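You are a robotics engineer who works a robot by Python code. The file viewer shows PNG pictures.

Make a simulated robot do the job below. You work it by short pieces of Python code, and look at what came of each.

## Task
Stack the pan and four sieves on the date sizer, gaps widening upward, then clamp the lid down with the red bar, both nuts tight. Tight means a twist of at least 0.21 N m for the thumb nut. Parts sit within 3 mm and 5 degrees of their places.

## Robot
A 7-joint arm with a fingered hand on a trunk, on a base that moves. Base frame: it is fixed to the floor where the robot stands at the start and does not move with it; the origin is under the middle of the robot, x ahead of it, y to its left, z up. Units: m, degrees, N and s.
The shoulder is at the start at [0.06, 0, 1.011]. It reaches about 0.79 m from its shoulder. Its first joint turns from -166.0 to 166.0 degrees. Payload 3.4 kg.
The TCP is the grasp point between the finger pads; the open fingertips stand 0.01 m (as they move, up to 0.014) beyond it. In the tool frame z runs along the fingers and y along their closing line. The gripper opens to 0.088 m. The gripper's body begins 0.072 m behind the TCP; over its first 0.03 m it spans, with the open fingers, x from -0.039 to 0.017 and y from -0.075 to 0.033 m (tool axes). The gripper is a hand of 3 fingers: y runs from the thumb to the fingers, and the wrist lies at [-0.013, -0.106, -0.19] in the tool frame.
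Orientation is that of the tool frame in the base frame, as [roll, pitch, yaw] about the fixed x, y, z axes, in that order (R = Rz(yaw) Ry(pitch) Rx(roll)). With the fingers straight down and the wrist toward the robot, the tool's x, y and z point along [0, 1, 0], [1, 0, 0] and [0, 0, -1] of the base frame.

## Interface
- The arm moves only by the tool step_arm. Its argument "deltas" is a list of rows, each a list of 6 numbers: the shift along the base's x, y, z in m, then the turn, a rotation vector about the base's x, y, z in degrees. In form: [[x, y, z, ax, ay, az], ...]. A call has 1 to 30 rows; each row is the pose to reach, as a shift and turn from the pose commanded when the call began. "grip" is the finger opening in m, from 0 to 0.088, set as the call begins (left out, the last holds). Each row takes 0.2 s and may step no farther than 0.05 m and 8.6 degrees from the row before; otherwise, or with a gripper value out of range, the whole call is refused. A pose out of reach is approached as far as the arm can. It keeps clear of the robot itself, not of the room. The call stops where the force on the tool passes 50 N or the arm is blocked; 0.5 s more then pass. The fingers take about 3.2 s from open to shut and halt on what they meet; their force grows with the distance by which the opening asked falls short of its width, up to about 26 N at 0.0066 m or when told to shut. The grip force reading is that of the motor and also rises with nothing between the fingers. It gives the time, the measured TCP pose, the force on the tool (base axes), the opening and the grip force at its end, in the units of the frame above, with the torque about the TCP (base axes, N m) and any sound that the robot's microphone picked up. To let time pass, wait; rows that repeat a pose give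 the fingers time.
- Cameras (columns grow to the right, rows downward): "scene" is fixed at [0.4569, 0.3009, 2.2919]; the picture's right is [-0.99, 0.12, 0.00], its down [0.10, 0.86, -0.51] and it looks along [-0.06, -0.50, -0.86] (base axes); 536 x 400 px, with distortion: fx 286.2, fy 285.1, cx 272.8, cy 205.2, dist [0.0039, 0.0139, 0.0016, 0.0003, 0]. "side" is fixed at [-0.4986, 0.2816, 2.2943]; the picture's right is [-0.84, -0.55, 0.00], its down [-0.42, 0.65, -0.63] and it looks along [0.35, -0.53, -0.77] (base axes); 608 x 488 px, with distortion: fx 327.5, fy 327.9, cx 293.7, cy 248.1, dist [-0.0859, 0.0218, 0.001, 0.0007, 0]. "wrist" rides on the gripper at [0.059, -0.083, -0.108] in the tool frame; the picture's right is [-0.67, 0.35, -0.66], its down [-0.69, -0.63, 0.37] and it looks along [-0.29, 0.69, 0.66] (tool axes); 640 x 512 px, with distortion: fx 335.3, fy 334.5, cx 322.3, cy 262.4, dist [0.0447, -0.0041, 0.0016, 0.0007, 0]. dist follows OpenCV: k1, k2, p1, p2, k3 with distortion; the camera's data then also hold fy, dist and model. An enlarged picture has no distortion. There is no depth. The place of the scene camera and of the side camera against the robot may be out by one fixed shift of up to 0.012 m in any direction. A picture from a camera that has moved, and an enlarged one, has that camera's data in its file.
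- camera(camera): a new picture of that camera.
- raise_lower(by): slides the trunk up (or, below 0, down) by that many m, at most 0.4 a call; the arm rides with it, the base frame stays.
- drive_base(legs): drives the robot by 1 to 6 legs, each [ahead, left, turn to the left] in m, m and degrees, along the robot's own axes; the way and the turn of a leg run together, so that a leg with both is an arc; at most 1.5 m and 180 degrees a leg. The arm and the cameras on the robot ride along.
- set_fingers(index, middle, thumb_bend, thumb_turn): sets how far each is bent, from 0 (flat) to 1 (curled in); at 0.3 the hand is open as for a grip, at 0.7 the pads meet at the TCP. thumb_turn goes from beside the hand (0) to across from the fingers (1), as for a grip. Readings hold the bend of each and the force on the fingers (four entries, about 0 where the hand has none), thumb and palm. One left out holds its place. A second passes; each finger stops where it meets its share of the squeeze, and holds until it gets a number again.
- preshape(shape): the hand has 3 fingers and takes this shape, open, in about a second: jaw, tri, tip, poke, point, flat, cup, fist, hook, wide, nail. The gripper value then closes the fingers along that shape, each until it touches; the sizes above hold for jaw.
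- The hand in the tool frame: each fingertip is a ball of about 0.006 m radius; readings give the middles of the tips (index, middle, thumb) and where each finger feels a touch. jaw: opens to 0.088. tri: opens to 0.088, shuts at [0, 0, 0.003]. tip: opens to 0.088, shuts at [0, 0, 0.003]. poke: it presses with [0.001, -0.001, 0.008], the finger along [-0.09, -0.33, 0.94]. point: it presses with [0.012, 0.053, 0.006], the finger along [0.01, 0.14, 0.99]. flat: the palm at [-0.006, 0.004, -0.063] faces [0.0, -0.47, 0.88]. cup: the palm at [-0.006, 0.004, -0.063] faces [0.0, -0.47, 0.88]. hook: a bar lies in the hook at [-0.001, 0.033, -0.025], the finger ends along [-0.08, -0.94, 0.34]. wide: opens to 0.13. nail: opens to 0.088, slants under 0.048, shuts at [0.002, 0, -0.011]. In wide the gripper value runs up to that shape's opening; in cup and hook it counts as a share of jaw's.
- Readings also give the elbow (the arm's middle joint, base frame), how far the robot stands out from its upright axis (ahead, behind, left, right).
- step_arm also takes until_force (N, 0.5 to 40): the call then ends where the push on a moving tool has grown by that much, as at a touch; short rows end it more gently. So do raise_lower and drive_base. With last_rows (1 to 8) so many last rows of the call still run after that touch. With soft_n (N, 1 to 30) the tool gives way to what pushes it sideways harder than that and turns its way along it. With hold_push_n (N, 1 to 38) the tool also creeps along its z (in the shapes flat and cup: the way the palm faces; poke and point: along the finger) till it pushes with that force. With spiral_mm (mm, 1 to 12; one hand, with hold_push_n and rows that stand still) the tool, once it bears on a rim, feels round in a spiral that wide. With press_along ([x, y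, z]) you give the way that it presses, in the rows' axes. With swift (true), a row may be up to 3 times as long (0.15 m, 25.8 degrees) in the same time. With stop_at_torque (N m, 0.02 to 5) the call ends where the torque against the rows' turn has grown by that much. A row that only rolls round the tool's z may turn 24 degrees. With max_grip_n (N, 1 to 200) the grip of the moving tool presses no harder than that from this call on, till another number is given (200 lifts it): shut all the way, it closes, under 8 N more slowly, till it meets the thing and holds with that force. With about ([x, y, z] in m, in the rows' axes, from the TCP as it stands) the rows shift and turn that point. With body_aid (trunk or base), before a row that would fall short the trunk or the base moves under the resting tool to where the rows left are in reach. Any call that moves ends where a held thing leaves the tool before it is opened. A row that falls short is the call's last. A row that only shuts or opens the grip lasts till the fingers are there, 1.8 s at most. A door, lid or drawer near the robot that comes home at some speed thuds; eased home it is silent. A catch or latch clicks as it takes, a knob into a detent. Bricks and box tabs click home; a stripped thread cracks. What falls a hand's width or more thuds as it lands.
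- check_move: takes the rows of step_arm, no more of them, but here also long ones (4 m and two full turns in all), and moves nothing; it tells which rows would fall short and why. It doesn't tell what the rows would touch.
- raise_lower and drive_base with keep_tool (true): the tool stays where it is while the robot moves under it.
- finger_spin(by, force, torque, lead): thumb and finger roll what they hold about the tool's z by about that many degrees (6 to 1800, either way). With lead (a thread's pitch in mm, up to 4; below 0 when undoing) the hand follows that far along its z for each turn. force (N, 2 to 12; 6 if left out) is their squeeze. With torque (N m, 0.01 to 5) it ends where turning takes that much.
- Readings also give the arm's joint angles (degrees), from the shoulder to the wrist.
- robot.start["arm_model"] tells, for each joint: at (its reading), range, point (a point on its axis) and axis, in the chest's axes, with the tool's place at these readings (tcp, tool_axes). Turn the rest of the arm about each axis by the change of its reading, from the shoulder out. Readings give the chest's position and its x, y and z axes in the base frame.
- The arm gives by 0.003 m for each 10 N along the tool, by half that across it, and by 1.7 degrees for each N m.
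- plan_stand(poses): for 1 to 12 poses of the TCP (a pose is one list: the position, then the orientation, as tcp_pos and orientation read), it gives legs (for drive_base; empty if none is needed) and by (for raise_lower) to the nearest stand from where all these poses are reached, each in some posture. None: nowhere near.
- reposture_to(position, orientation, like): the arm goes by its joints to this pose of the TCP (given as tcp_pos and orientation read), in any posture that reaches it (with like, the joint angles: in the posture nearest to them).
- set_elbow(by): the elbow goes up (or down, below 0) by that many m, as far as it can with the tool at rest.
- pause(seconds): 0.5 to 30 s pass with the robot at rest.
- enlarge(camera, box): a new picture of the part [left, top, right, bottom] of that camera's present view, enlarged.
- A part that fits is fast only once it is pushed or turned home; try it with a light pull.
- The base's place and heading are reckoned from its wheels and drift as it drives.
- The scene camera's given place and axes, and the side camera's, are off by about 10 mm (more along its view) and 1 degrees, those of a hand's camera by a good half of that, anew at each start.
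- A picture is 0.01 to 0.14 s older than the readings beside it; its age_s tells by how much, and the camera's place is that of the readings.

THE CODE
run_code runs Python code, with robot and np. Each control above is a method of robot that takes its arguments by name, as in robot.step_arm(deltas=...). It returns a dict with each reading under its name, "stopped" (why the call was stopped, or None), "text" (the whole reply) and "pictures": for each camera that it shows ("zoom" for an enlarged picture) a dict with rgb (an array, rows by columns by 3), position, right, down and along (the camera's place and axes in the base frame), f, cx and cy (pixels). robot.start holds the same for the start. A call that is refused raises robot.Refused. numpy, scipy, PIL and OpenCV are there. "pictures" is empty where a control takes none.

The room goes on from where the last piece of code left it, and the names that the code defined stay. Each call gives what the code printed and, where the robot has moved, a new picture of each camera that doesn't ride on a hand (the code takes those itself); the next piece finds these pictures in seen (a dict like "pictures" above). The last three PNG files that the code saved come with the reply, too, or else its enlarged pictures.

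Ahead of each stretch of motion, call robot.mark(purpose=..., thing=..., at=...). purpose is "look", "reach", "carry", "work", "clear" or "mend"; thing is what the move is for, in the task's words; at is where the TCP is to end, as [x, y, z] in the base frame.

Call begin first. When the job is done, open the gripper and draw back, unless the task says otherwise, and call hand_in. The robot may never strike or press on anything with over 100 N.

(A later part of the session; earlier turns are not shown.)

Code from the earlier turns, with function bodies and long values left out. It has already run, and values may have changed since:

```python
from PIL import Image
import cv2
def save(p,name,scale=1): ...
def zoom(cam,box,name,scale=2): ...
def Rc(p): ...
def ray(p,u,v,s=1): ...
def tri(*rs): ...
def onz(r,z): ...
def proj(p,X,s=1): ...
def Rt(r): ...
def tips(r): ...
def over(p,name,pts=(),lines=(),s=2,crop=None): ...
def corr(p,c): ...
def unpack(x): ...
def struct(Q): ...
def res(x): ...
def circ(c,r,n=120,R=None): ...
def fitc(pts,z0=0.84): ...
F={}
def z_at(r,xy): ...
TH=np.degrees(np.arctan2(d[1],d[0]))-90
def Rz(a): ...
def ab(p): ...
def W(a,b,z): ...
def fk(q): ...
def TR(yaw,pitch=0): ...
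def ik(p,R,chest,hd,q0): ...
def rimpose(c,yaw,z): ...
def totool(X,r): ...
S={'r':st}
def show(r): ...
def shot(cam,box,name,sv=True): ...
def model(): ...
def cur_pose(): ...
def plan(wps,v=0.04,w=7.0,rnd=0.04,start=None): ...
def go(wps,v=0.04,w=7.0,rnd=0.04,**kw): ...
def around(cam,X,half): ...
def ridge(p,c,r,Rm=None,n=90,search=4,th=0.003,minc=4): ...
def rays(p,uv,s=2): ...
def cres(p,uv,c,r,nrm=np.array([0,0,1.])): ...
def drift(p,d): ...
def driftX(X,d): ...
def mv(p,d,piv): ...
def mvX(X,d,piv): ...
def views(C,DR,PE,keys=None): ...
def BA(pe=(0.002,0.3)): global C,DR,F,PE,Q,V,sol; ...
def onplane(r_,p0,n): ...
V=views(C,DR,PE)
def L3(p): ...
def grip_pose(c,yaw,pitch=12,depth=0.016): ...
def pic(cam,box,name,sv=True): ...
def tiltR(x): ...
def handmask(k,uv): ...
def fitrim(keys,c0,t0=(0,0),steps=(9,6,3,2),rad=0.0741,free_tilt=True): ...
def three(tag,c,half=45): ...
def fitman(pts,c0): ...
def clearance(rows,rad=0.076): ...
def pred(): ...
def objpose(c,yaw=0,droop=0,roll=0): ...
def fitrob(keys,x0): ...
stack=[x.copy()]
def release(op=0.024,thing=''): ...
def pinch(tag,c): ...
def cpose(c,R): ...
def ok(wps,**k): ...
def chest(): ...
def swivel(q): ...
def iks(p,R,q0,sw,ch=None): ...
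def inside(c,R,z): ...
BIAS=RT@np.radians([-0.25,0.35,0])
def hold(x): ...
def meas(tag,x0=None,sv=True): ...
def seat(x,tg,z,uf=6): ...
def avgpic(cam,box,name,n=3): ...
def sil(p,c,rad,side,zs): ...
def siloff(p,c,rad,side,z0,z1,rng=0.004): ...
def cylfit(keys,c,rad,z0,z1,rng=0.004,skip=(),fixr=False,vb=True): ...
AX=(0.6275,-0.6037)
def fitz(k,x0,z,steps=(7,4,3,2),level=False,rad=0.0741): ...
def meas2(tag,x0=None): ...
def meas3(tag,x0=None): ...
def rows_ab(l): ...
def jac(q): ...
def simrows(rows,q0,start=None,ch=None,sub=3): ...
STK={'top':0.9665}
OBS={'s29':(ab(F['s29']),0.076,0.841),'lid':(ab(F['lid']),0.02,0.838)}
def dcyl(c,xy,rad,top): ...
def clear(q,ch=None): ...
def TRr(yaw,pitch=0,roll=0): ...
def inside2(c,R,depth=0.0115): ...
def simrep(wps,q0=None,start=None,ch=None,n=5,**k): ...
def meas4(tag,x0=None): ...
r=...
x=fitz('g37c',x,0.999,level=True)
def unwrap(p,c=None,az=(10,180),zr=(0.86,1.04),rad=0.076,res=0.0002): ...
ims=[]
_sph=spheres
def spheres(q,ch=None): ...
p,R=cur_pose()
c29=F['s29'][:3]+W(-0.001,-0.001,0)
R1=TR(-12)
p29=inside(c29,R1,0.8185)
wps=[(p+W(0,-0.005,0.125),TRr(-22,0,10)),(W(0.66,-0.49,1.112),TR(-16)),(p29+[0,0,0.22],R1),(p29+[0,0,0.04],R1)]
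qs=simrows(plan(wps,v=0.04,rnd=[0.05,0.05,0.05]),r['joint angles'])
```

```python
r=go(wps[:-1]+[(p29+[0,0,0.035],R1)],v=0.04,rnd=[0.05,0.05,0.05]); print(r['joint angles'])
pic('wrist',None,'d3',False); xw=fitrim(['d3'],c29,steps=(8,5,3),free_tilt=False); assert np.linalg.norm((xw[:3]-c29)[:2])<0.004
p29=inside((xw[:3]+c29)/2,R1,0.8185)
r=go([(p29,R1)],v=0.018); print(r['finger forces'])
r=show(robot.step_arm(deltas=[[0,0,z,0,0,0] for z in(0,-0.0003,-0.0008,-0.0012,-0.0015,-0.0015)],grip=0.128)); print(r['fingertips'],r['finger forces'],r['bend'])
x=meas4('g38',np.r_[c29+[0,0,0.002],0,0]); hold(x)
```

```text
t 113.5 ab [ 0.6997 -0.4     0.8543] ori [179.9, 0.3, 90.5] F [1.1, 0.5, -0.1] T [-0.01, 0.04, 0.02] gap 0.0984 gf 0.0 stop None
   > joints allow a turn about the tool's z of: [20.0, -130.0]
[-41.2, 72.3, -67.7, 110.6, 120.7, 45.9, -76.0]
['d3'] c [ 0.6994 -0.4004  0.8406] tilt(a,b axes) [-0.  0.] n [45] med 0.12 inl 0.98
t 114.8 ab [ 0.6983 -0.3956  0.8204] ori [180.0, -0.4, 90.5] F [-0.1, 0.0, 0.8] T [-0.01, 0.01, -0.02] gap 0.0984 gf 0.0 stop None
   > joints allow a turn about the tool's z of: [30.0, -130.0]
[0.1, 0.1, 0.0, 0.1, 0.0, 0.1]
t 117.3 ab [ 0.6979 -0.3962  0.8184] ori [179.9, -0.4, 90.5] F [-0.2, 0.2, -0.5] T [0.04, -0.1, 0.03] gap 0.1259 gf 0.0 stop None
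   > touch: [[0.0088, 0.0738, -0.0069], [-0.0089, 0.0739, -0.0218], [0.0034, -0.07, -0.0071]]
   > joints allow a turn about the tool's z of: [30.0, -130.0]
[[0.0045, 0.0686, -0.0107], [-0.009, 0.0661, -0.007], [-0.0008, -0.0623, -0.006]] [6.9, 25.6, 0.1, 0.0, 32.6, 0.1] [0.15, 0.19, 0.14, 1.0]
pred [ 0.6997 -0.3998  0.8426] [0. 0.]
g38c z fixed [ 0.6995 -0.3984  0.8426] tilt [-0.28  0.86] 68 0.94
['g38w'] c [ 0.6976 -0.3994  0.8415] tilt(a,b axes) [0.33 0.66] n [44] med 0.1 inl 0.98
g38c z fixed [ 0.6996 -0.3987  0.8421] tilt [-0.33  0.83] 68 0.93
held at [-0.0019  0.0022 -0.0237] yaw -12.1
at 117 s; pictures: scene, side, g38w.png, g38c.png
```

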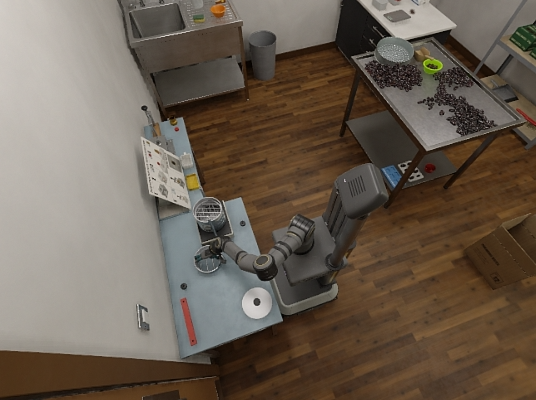

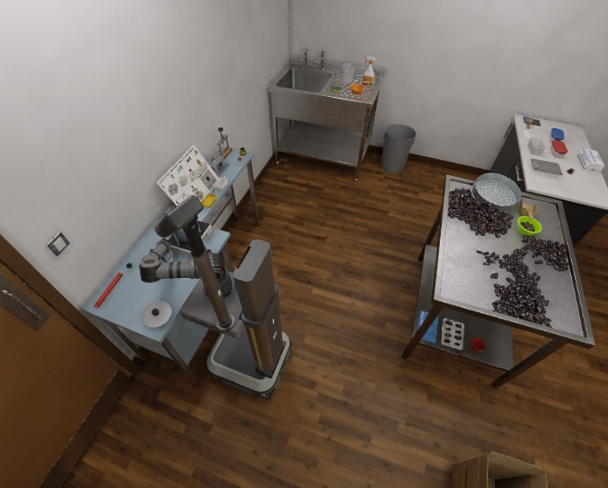

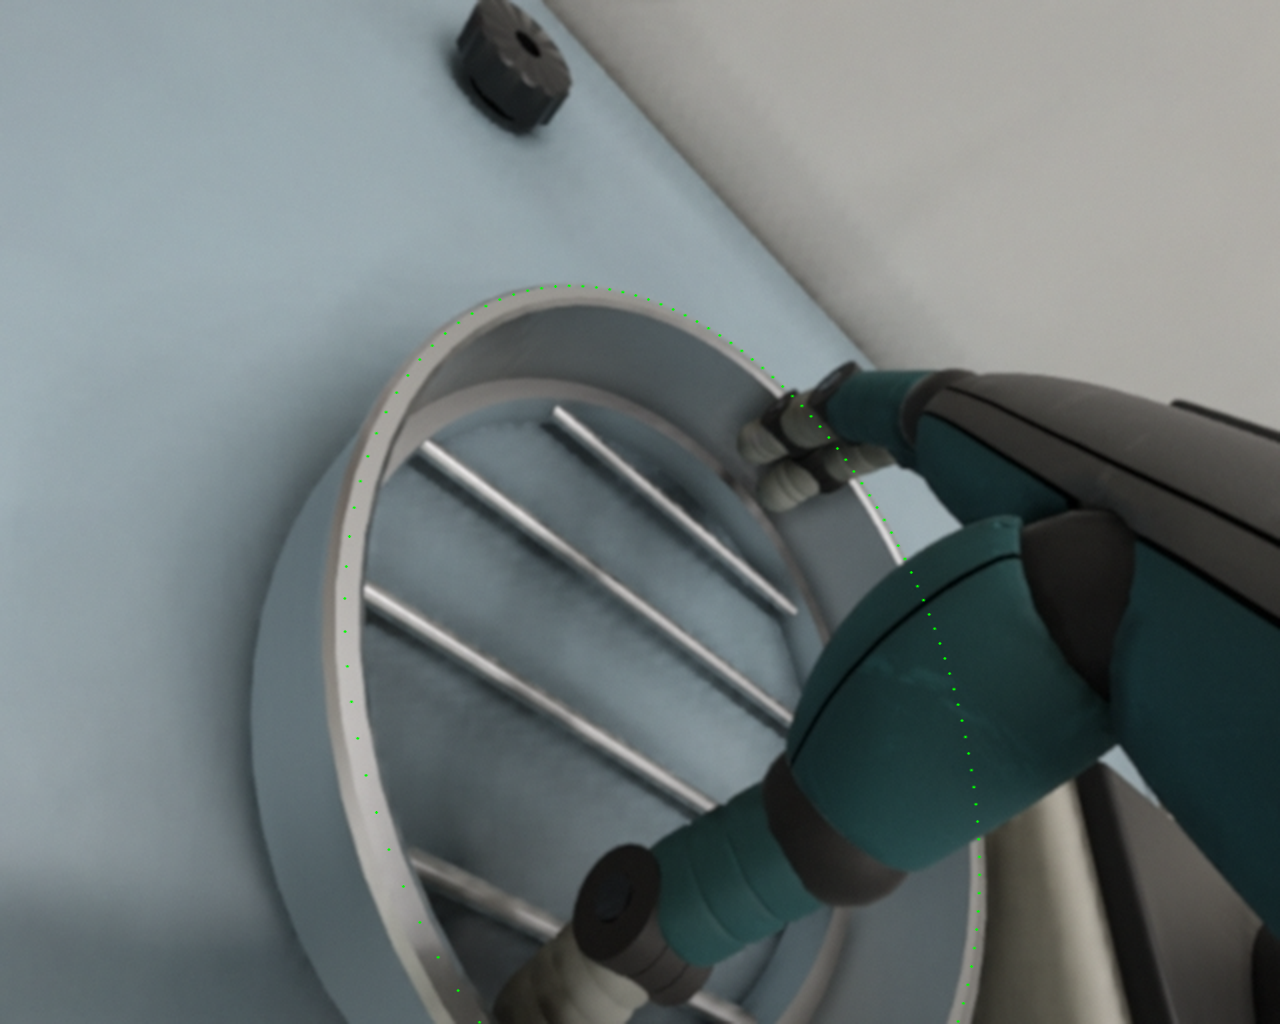

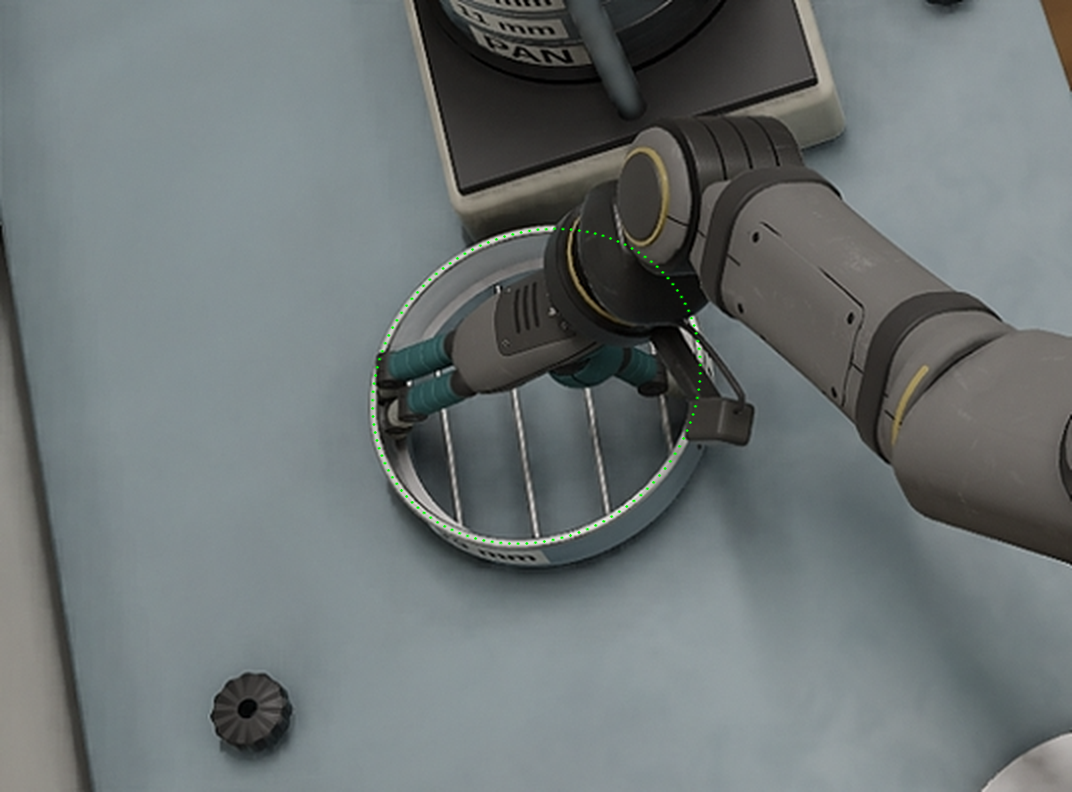

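```python
pic('wrist',[200,0,320,96],'nutB1')
S['H']=(np.array([-0.006,0.004,-0.0237]),S['H'][1]); S['fing']=False
wps=[objpose(W(0.703,-0.388,0.89),-12),objpose(W(0.725,-0.405,1.08),-12),objpose(W(0.76,-0.51,1.08),-10),objpose(W(0.735,-0.603,1.075),-7),objpose(W(0.628,-0.602,1.064),-7),objpose(W(0.628,-0.601,1.049),-7)]
k=dict(v=0.032,rnd=[0.02,0.04,0.05,0.04,0.012]); simrep(wps,**k); print(clearance(plan(wps,**k)))
robot.mark(purpose='carry',thing='29 mm sieve',at=L3(W(*AX,1.007)))
r=go(wps,**k); print(r['fingertips'],r['finger forces'],r['joint angles'])
x=meas4('g39'); hold(x)
```

```text
rows 19 end [ -8.  52. -79.  97.  91.  70. -85.] sw -53 lim margin [117.  43.  58.  35.  37.  44.  87.] maxstep 9 {}
[0.01   0.0159]
t 121.8 ab [ 0.6254 -0.595   1.0233] ori [179.8, -0.2, 95.5] F [0.3, 1.0, -2.3] T [0.01, -0.01, -0.04] gap 0.1263 gf 0.2 stop None
   > touch: [[0.0088, 0.0741, -0.0073], [-0.0071, 0.0752, -0.0125], [-0.0068, -0.069, -0.0074]]
   > joints allow a turn about the tool's z of: [150.0, -80.0]
[[0.006, 0.0693, -0.0109], [-0.01, 0.0687, -0.0106], [-0.0102, -0.0619, -0.008]] [7.5, 24.4, 0.0, 0.0, 32.1, 0.0] [-8.6, 53.4, -79.6, 97.3, 92.2, 70.3, -84.8]
pred [ 0.6285 -0.6015  1.047 ] [-0.4765  0.4205]
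g39c z fixed [ 0.6277 -0.6002  1.047 ] tilt [6.01 1.11] 64 0.89
['g39w'] c [ 0.6236 -0.6044  1.0451] tilt(a,b axes) [6.33 1.5 ] n [41] med 0.14 inl 0.95
g39c z fixed [ 0.6278 -0.6008  1.0461] tilt [5.96 1.12] 65 0.88
held at [-0.0053  0.0032 -0.0228] yaw -6.9
at 122 s; pictures: scene, side, nutB1.png, g39w.png, g39c.png
```

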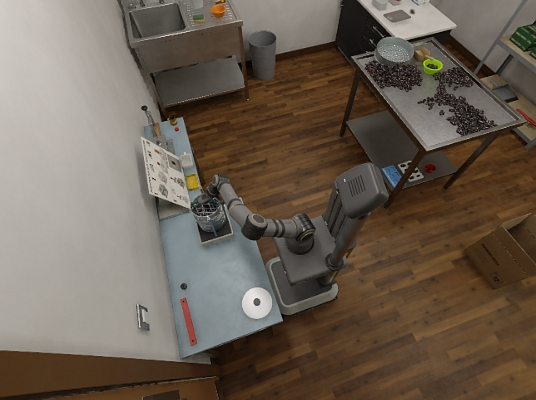

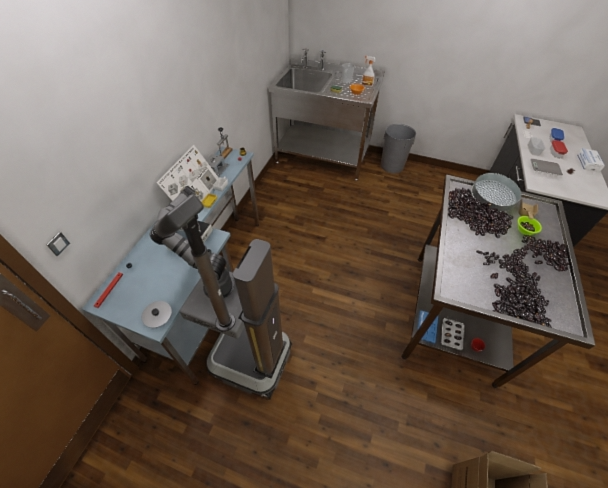

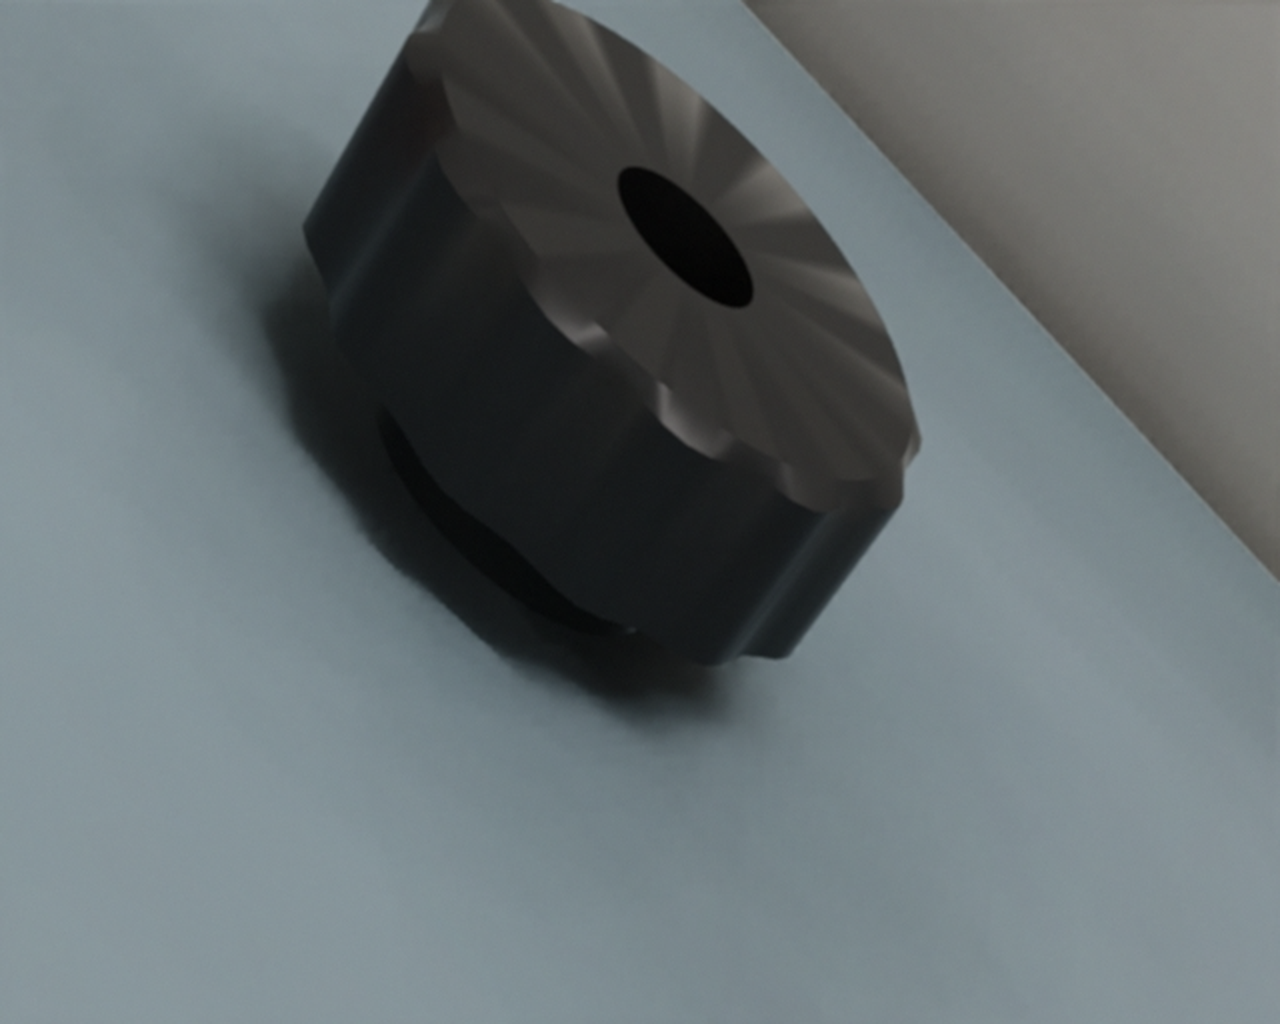

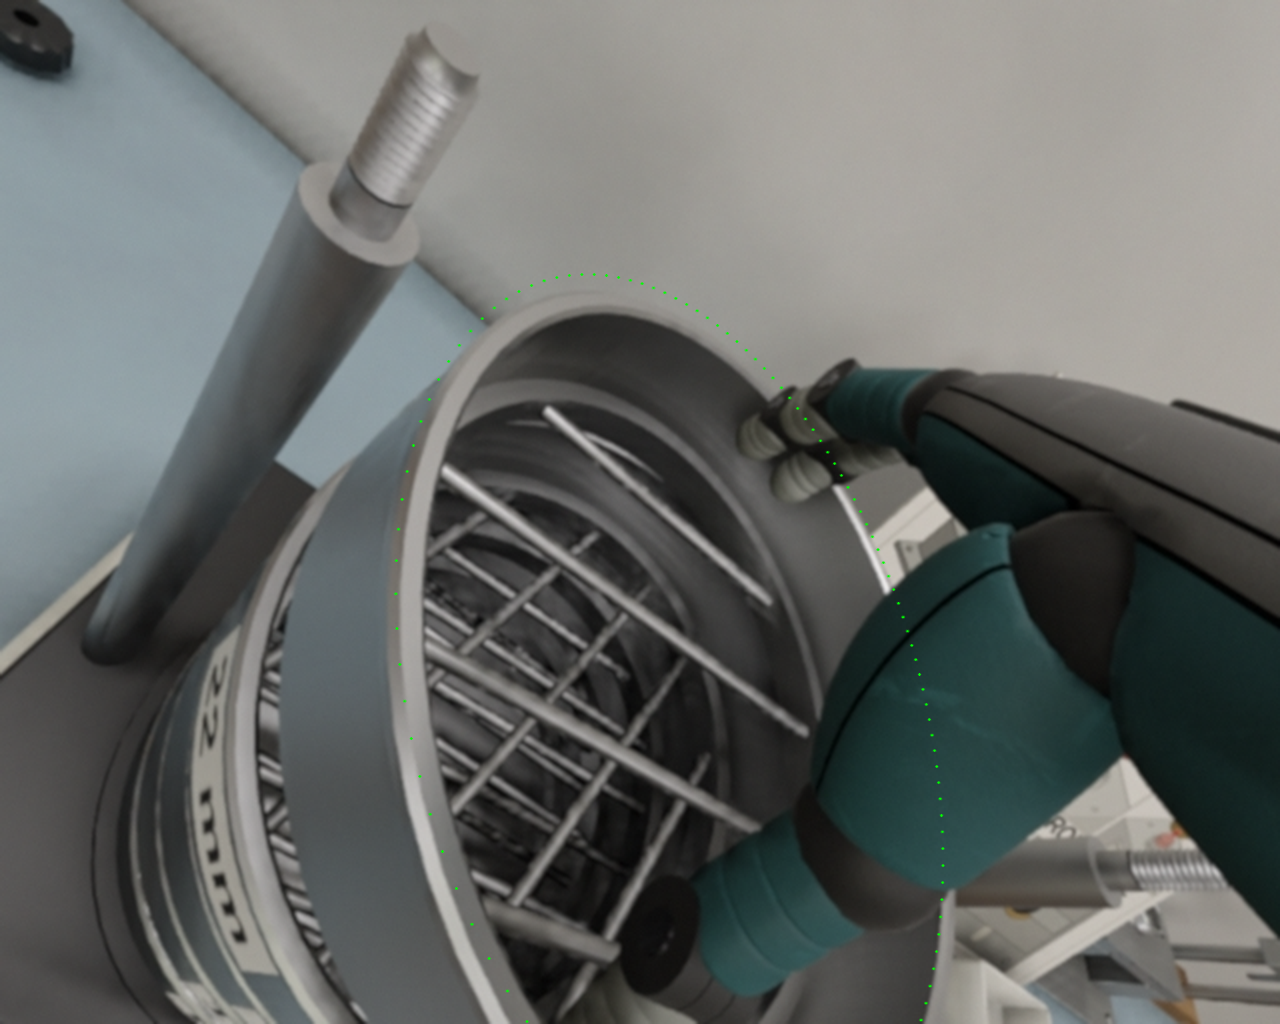

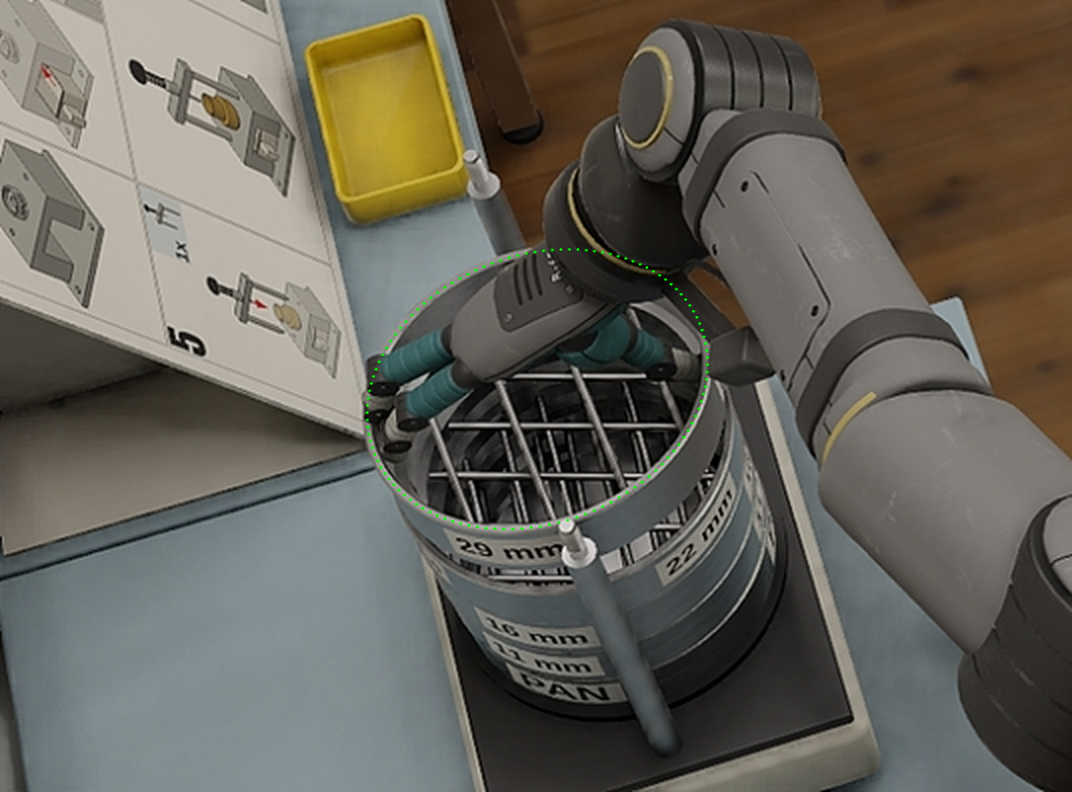

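```python
PN=W(0.6268,-0.5068,0); PF=W(0.6282,-0.7006,0)
print(proj(V['g39w'],[PN+[0,0,z] for z in(1.0821,1.0589,0.8628)]+[PF+[0,0,1.0589]],2))
pic('wrist',[130,0,290,140],'studN'); 
r=go([objpose(W(0.628,-0.5998,1.043),-7)],v=0.004,w=2.5); print(r['fingertips'],r['finger forces'])
x=meas4('g40'); hold(x)
```

```text
[[ 435.7948   36.8795]
 [ 351.7017  197.1358]
 [ 110.0371  633.5034]
 [1092.7068  855.4938]]
t 123.5 ab [ 0.6255 -0.5956  1.0192] ori [178.4, 6.0, 95.5] F [0.3, -0.8, -2.4] T [-0.04, 0.02, 0.03] gap 0.1265 gf 0.0 stop None
   > touch: [[0.0092, 0.0748, -0.0066], [-0.0067, 0.0761, -0.0127], [-0.0072, -0.0685, -0.0066]]
   > joints allow a turn about the tool's z of: [160.0, -90.0]
[[0.006, 0.0693, -0.0109], [-0.01, 0.0687, -0.0106], [-0.0102, -0.0619, -0.008]] [12.5, 22.5, 0.0, 0.0, 35.0, 0.1]
pred [ 0.6277 -0.5988  1.0425] [-0.43    0.4376]
g40c z fixed [ 0.628  -0.6002  1.0425] tilt [-2.2   0.88] 68 0.87
['g40w'] c [ 0.6239 -0.6015  1.0417] tilt(a,b axes) [-1.08  1.34] n [40] med 0.14 inl 0.98
g40c z fixed [ 0.6281 -0.6004  1.0421] tilt [-2.22  0.86] 68 0.87
held at [-0.0069  0.0038 -0.0222] yaw -7.0
at 124 s; pictures: scene, side, studN.png, g40w.png, g40c.png
```

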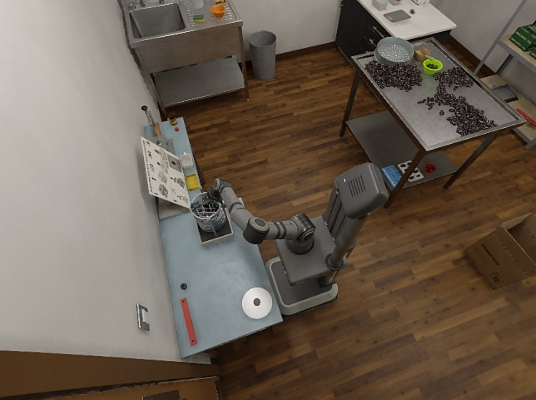

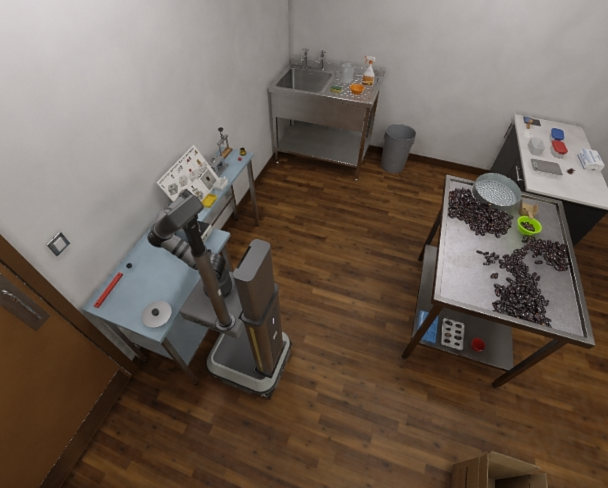

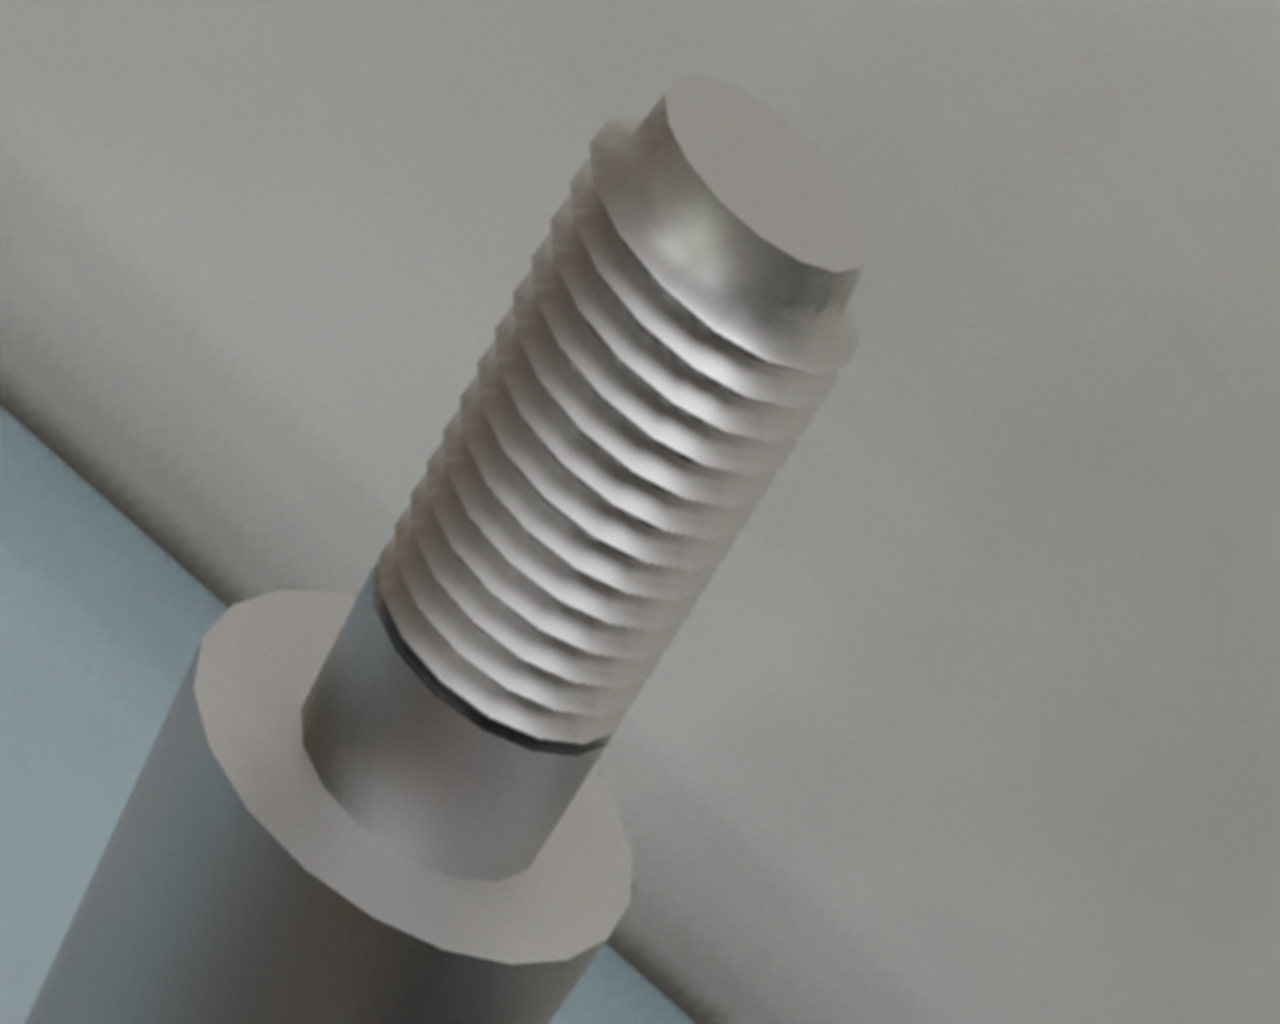

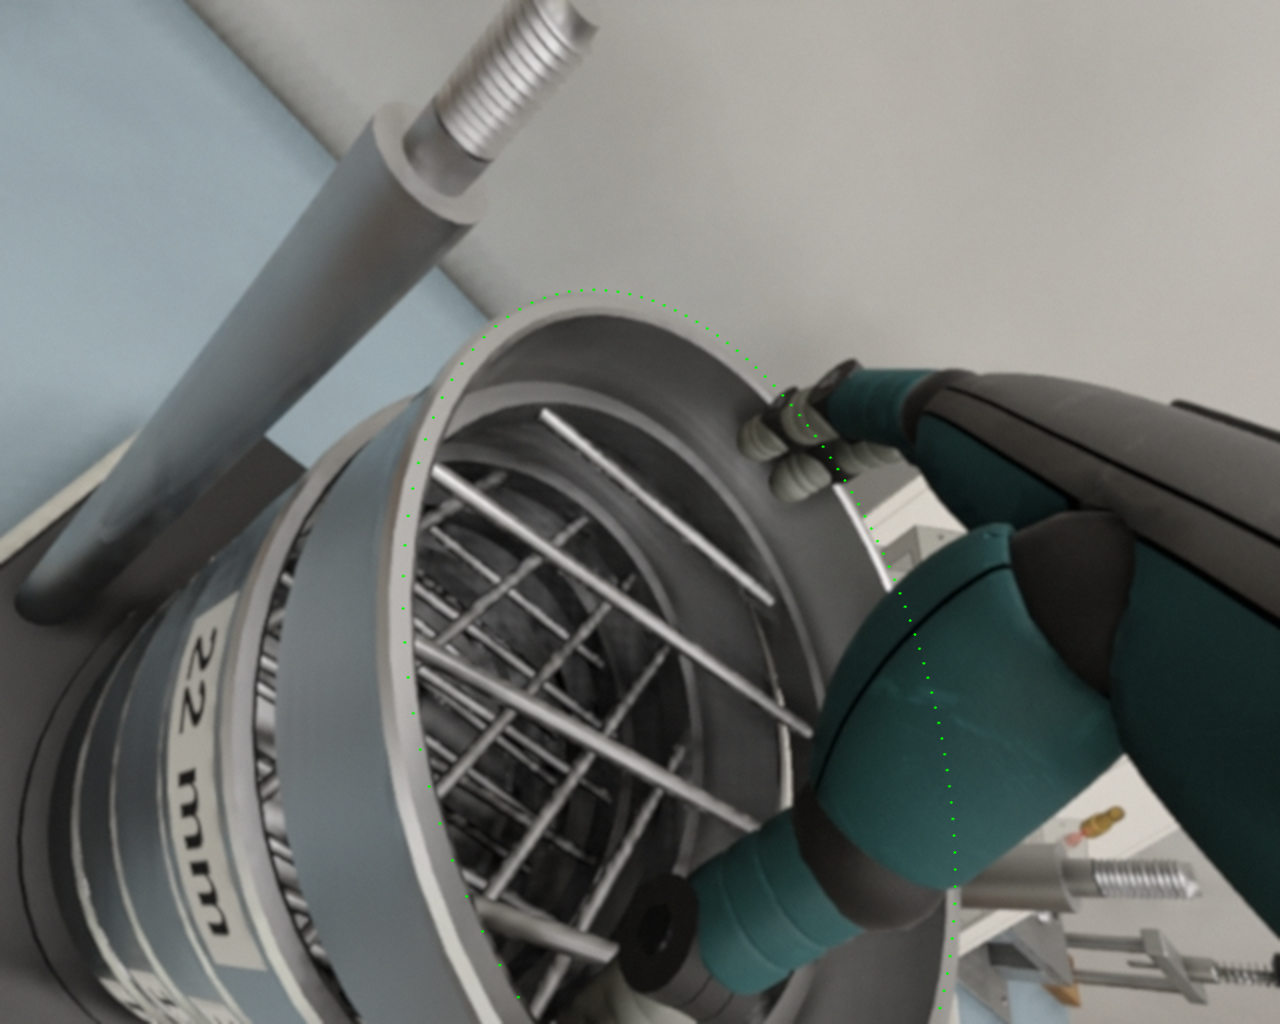

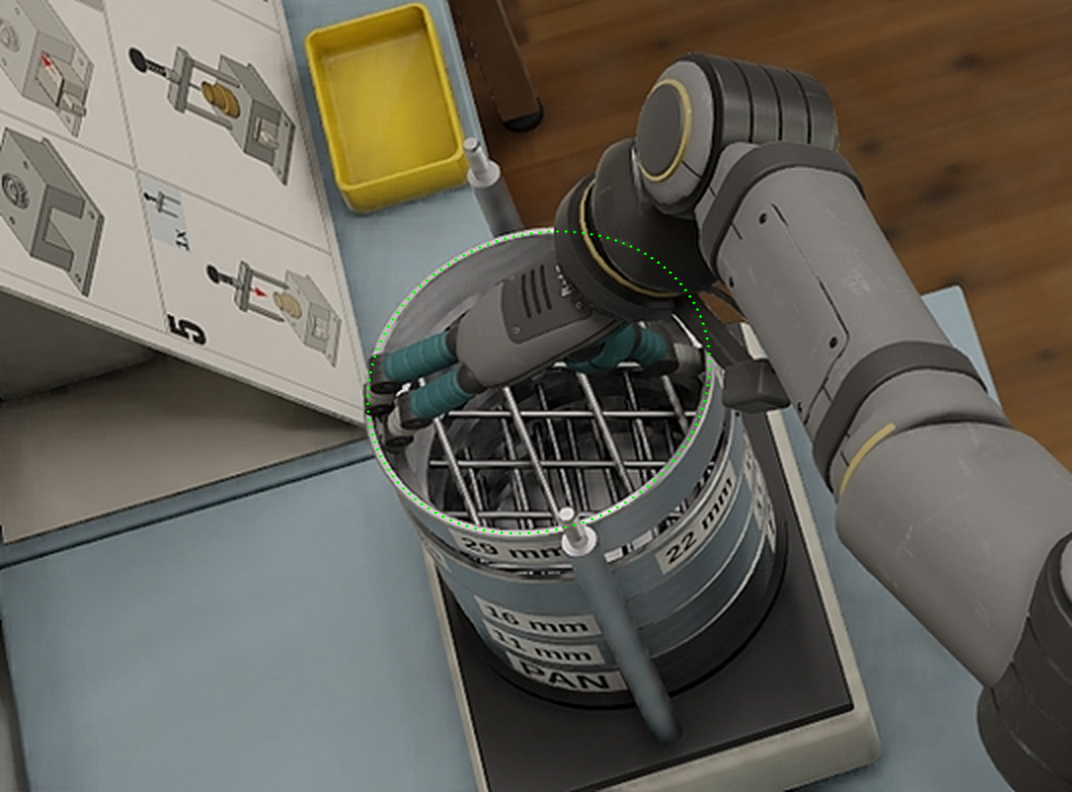

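```python
wps=[objpose(W(0.628,-0.5995,1.0395),-7),objpose(W(0.628,-0.5997,1.0322),-7)]
r=go(wps,v=0.004,w=2,rnd=0.002,until_force=6); print(r['finger forces'])
x=meas4('g41')
assert x[2]<1.0338 and r['ft_force'][2]<2
robot.mark(purpose='work',thing='29 mm sieve',at=L3(cur_pose()[0]+W(0,-0.008,0)))
db=-0.6082-ab(x)[1]; da=0.6277-ab(x)[0]
r=show(robot.step_arm(deltas=rows_ab([(da*t,db*t,0) for t in(0.25,0.55,0.85,1)]),until_force=8))
x=meas4('g42')
def strip(keys,name='a',az=(55,110)):
    ims=[]
    for k in keys:
        u,A,zz=unwrap(V[k],az=az,zr=(0.86,1.04)); u=u.astype(np.uint8).copy()
        for zt in(0.9021,0.9343,0.9666,0.9989,1.0312): j=int(round((1.04-zt)/0.0002)); u[j,::4]=(0,255,0)
        ims.append(u)
    Image.fromarray(np.hstack(ims)).save(name+'.png')
strip(['g32c','g37c','g41c','g42c'])
```

```text
t 125.2 ab [ 0.6261 -0.593   1.0097] ori [178.0, 4.2, 95.5] F [-0.2, -1.0, -1.8] T [0.05, 0.03, 0.02] gap 0.1267 gf 0.0 stop None
   > touch: [[0.0079, 0.0748, -0.0077], [-0.006, 0.0764, -0.0138], [-0.0079, -0.068, -0.0056]]
   > joints allow a turn about the tool's z of: [160.0, -90.0]
[10.8, 24.7, 0.0, 0.1, 35.6, 0.0]
pred [ 0.6284 -0.5986  1.0324] [-0.1628  0.2362]
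g41c z fixed [ 0.6286 -0.5983  1.0324] tilt [-0.95  0.21] 68 0.82
['g41w'] c [ 0.625  -0.6002  1.0323] tilt(a,b axes) [0.32 0.39] n [41] med 0.12 inl 0.98
g41c z fixed [ 0.6286 -0.5983  1.0324] tilt [-0.95  0.19] 68 0.84
t 126.7 ab [ 0.6253 -0.6034  1.0102] ori [178.1, 4.2, 95.6] F [-1.0, 2.9, -2.4] T [0.0, -0.01, 0.02] gap 0.1268 gf 0.1 stop None
   > touch: [[0.0074, 0.0748, -0.0077], [-0.0066, 0.0758, -0.0145], [-0.0068, -0.0679, -0.0062]]
   > joints allow a turn about the tool's z of: [160.0, -90.0]
pred [ 0.6277 -0.609   1.0329] [-0.1505  0.3353]
g42c z fixed [ 0.6282 -0.6074  1.0329] tilt [0.1  0.15] 67 0.85
['g42w'] c [ 0.6238 -0.6089  1.0342] tilt(a,b axes) [1.09 0.71] n [39] med 0.12 inl 0.98
g42c z fixed [ 0.6281 -0.607   1.0336] tilt [0.16 0.12] 67 0.82
at 127 s; pictures: scene, side, g42w.png, g42c.png, a.png
```

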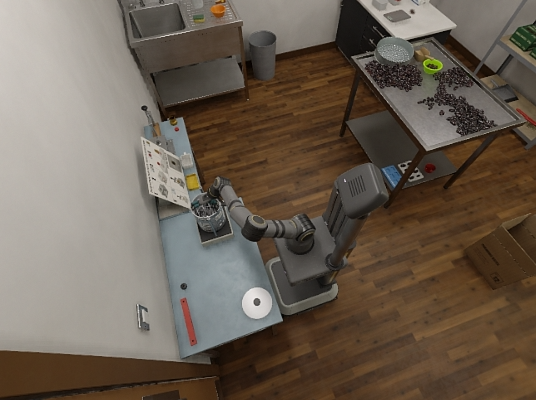

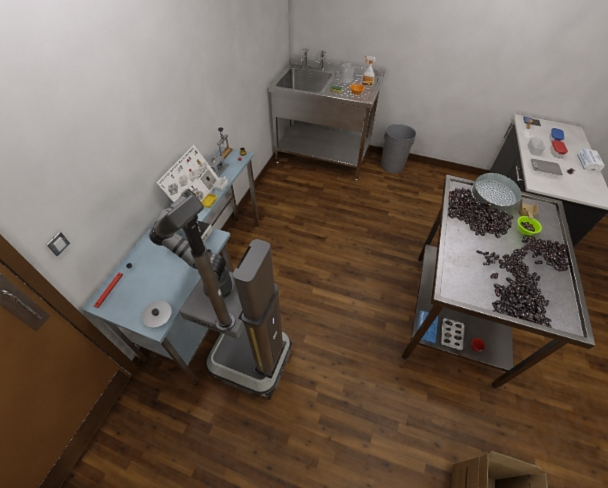

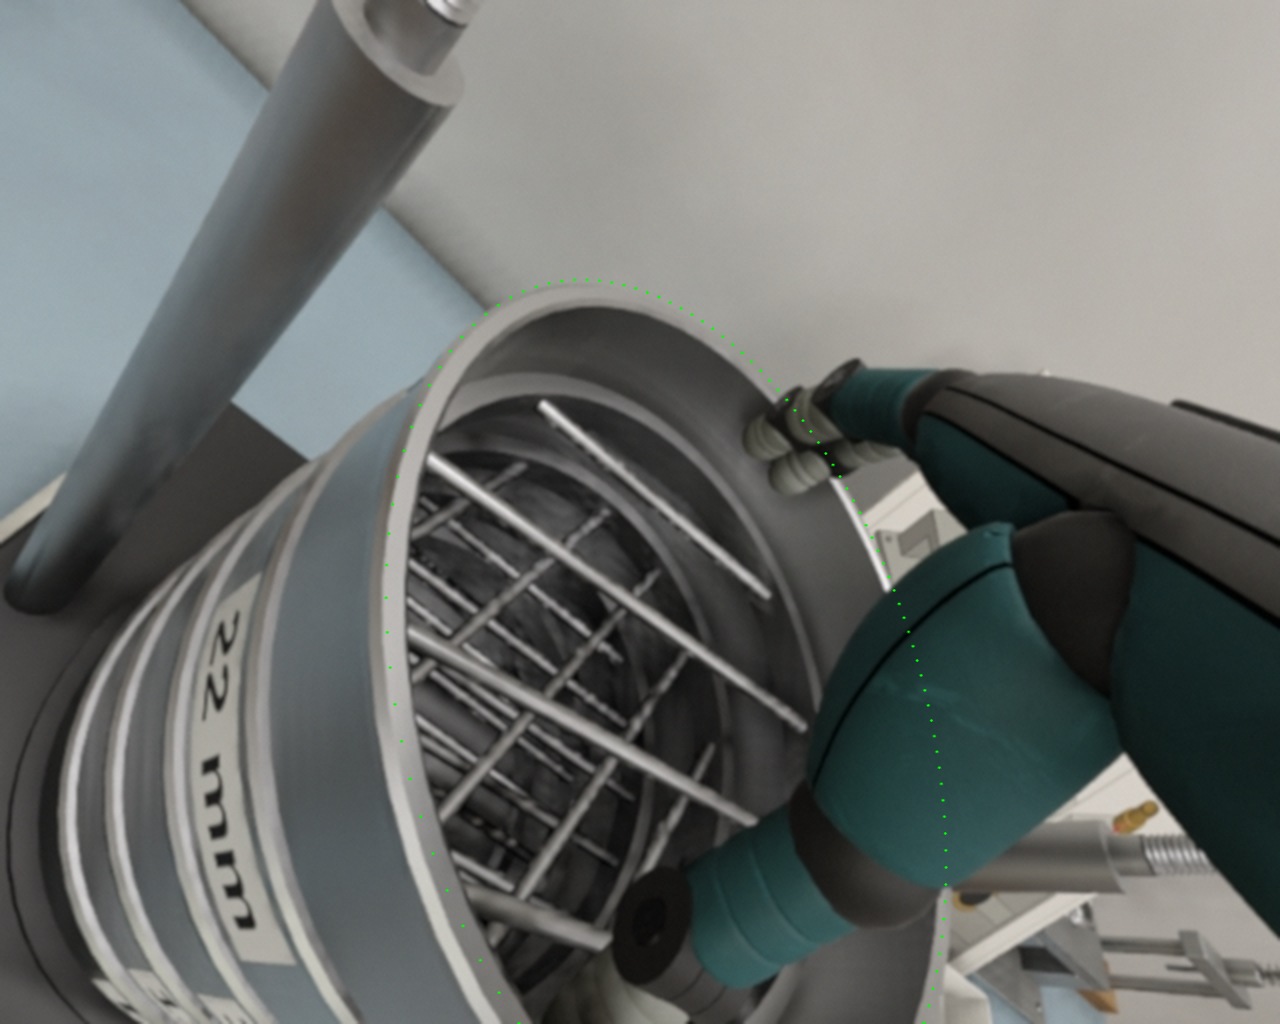

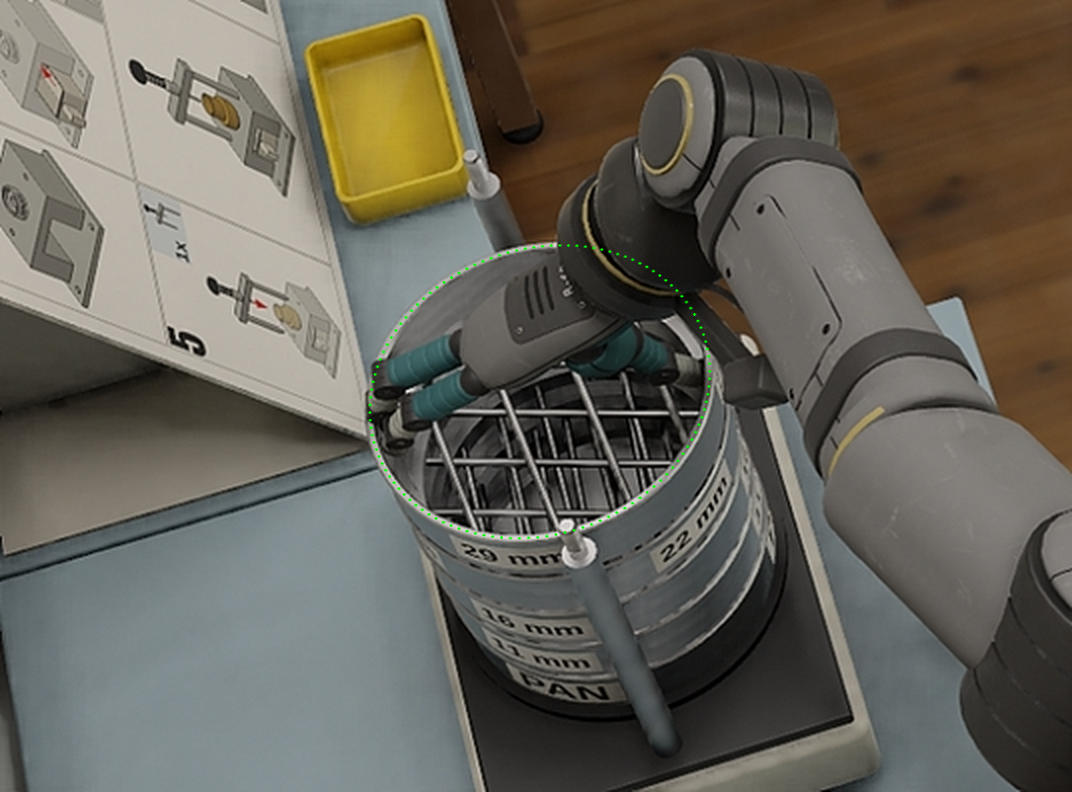

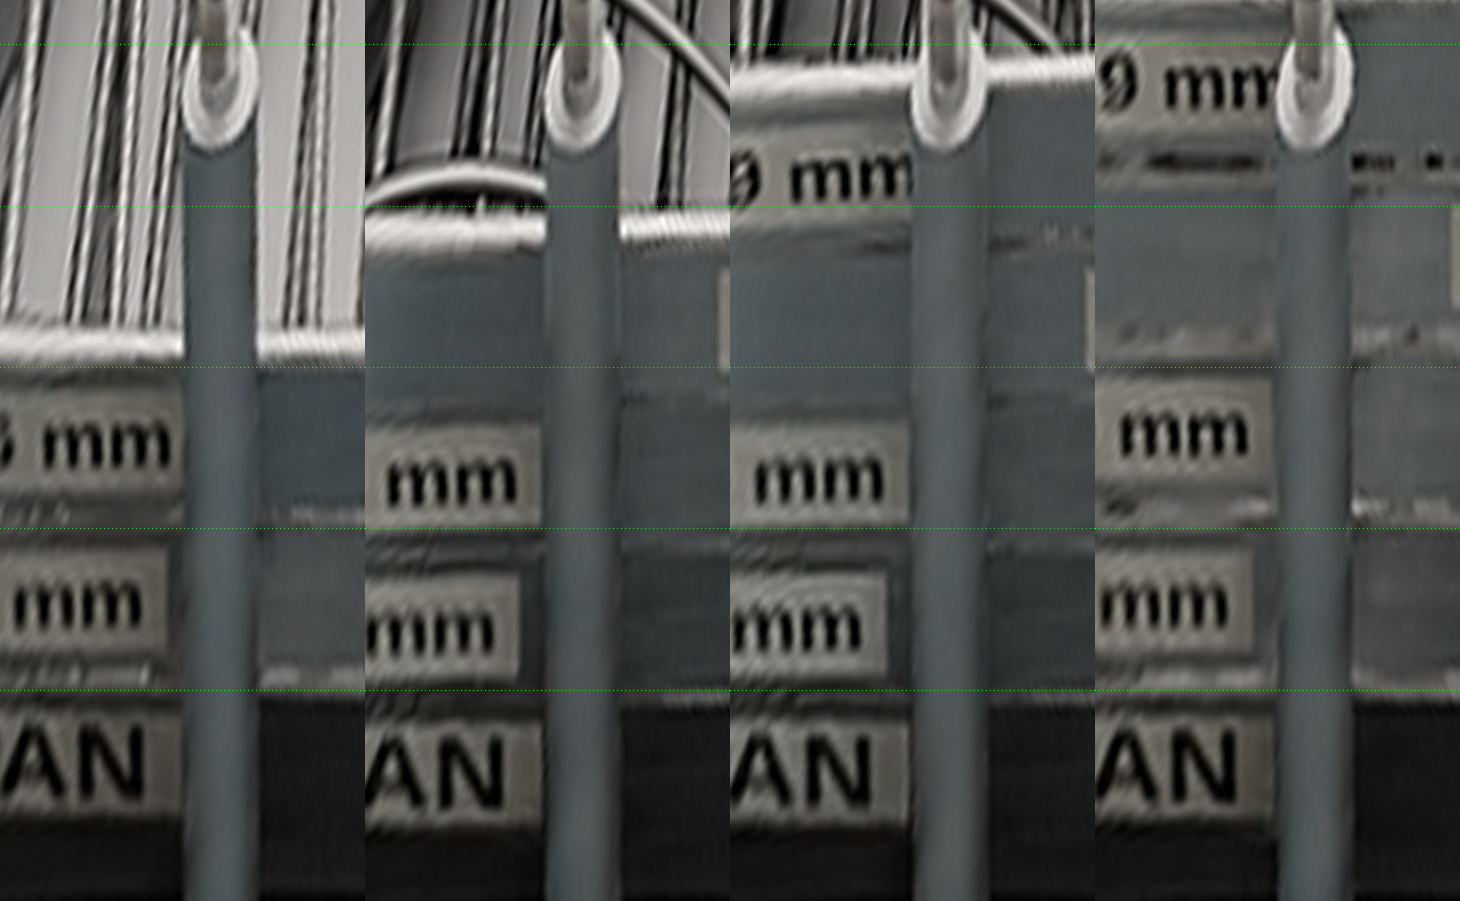

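```python
import inspect
show(S['r'])
print(list(V.keys())[-20:])
```

```text
t 126.7 ab [ 0.6253 -0.6034  1.0102] ori [178.1, 4.2, 95.6] F [-1.0, 2.9, -2.4] T [0.0, -0.01, 0.02] gap 0.1268 gf 0.1 stop None
   > touch: [[0.0074, 0.0748, -0.0077], [-0.0066, 0.0758, -0.0145], [-0.0068, -0.0679, -0.0062]]
   > joints allow a turn about the tool's z of: [160.0, -90.0]
['g35w', 'g35c', 'thread', 'g36w', 'g36c', 'g37w', 'g37c', 'd3', 'g38w', 'g38c', 'nutB1', 'g39w', 'g39c', 'studN', 'g40w', 'g40c', 'g41w', 'g41c', 'g42w', 'g42c']
at 127 s; pictures: none, as the robot has not moved
```

```python
p,R=cur_pose()
robot.mark(purpose='carry',thing='29 mm sieve',at=L3(p+[0,0,-0.003]))
r=show(robot.step_arm(deltas=rows_ab([(0,0,-0.001*i) for i in range(1,6)]),until_force=5))
x=meas4('g43'); strip(['g42c','g43c'])
```

```text
t 128.5 ab [ 0.6263 -0.6026  1.0095] ori [177.9, 4.2, 95.4] F [-1.6, 2.7, -0.5] T [0.02, -0.1, 0.0] gap 0.1253 gf 0.0 stop stopped in row 5: the force on the tool changed by as much as was asked; the commanded pose now lies on the row's line, as far along as the tool got
   > touch: [[0.0069, 0.0755, -0.0075], [-0.0057, 0.0758, -0.0124], [-0.0055, -0.0685, -0.0058]]
   > joints allow a turn about the tool's z of: [160.0, -90.0]
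   > stopped in row 5: the force on the tool changed by as much as was asked; the commanded pose now lies on the row's line, as far along as the tool got
pred [ 0.6286 -0.6082  1.0322] [-0.1754  0.1371]
g43c z fixed [ 0.6284 -0.607   1.0322] tilt [-0.1   0.05] 67 0.84
['g43w'] c [ 0.6245 -0.6092  1.0305] tilt(a,b axes) [ 1.05 -0.12] n [41] med 0.13 inl 0.98
g43c z fixed [ 0.6285 -0.6076  1.0314] tilt [-0.18  0.07] 67 0.85
at 128 s; pictures: scene, side, g43w.png, g43c.png, a.png
```

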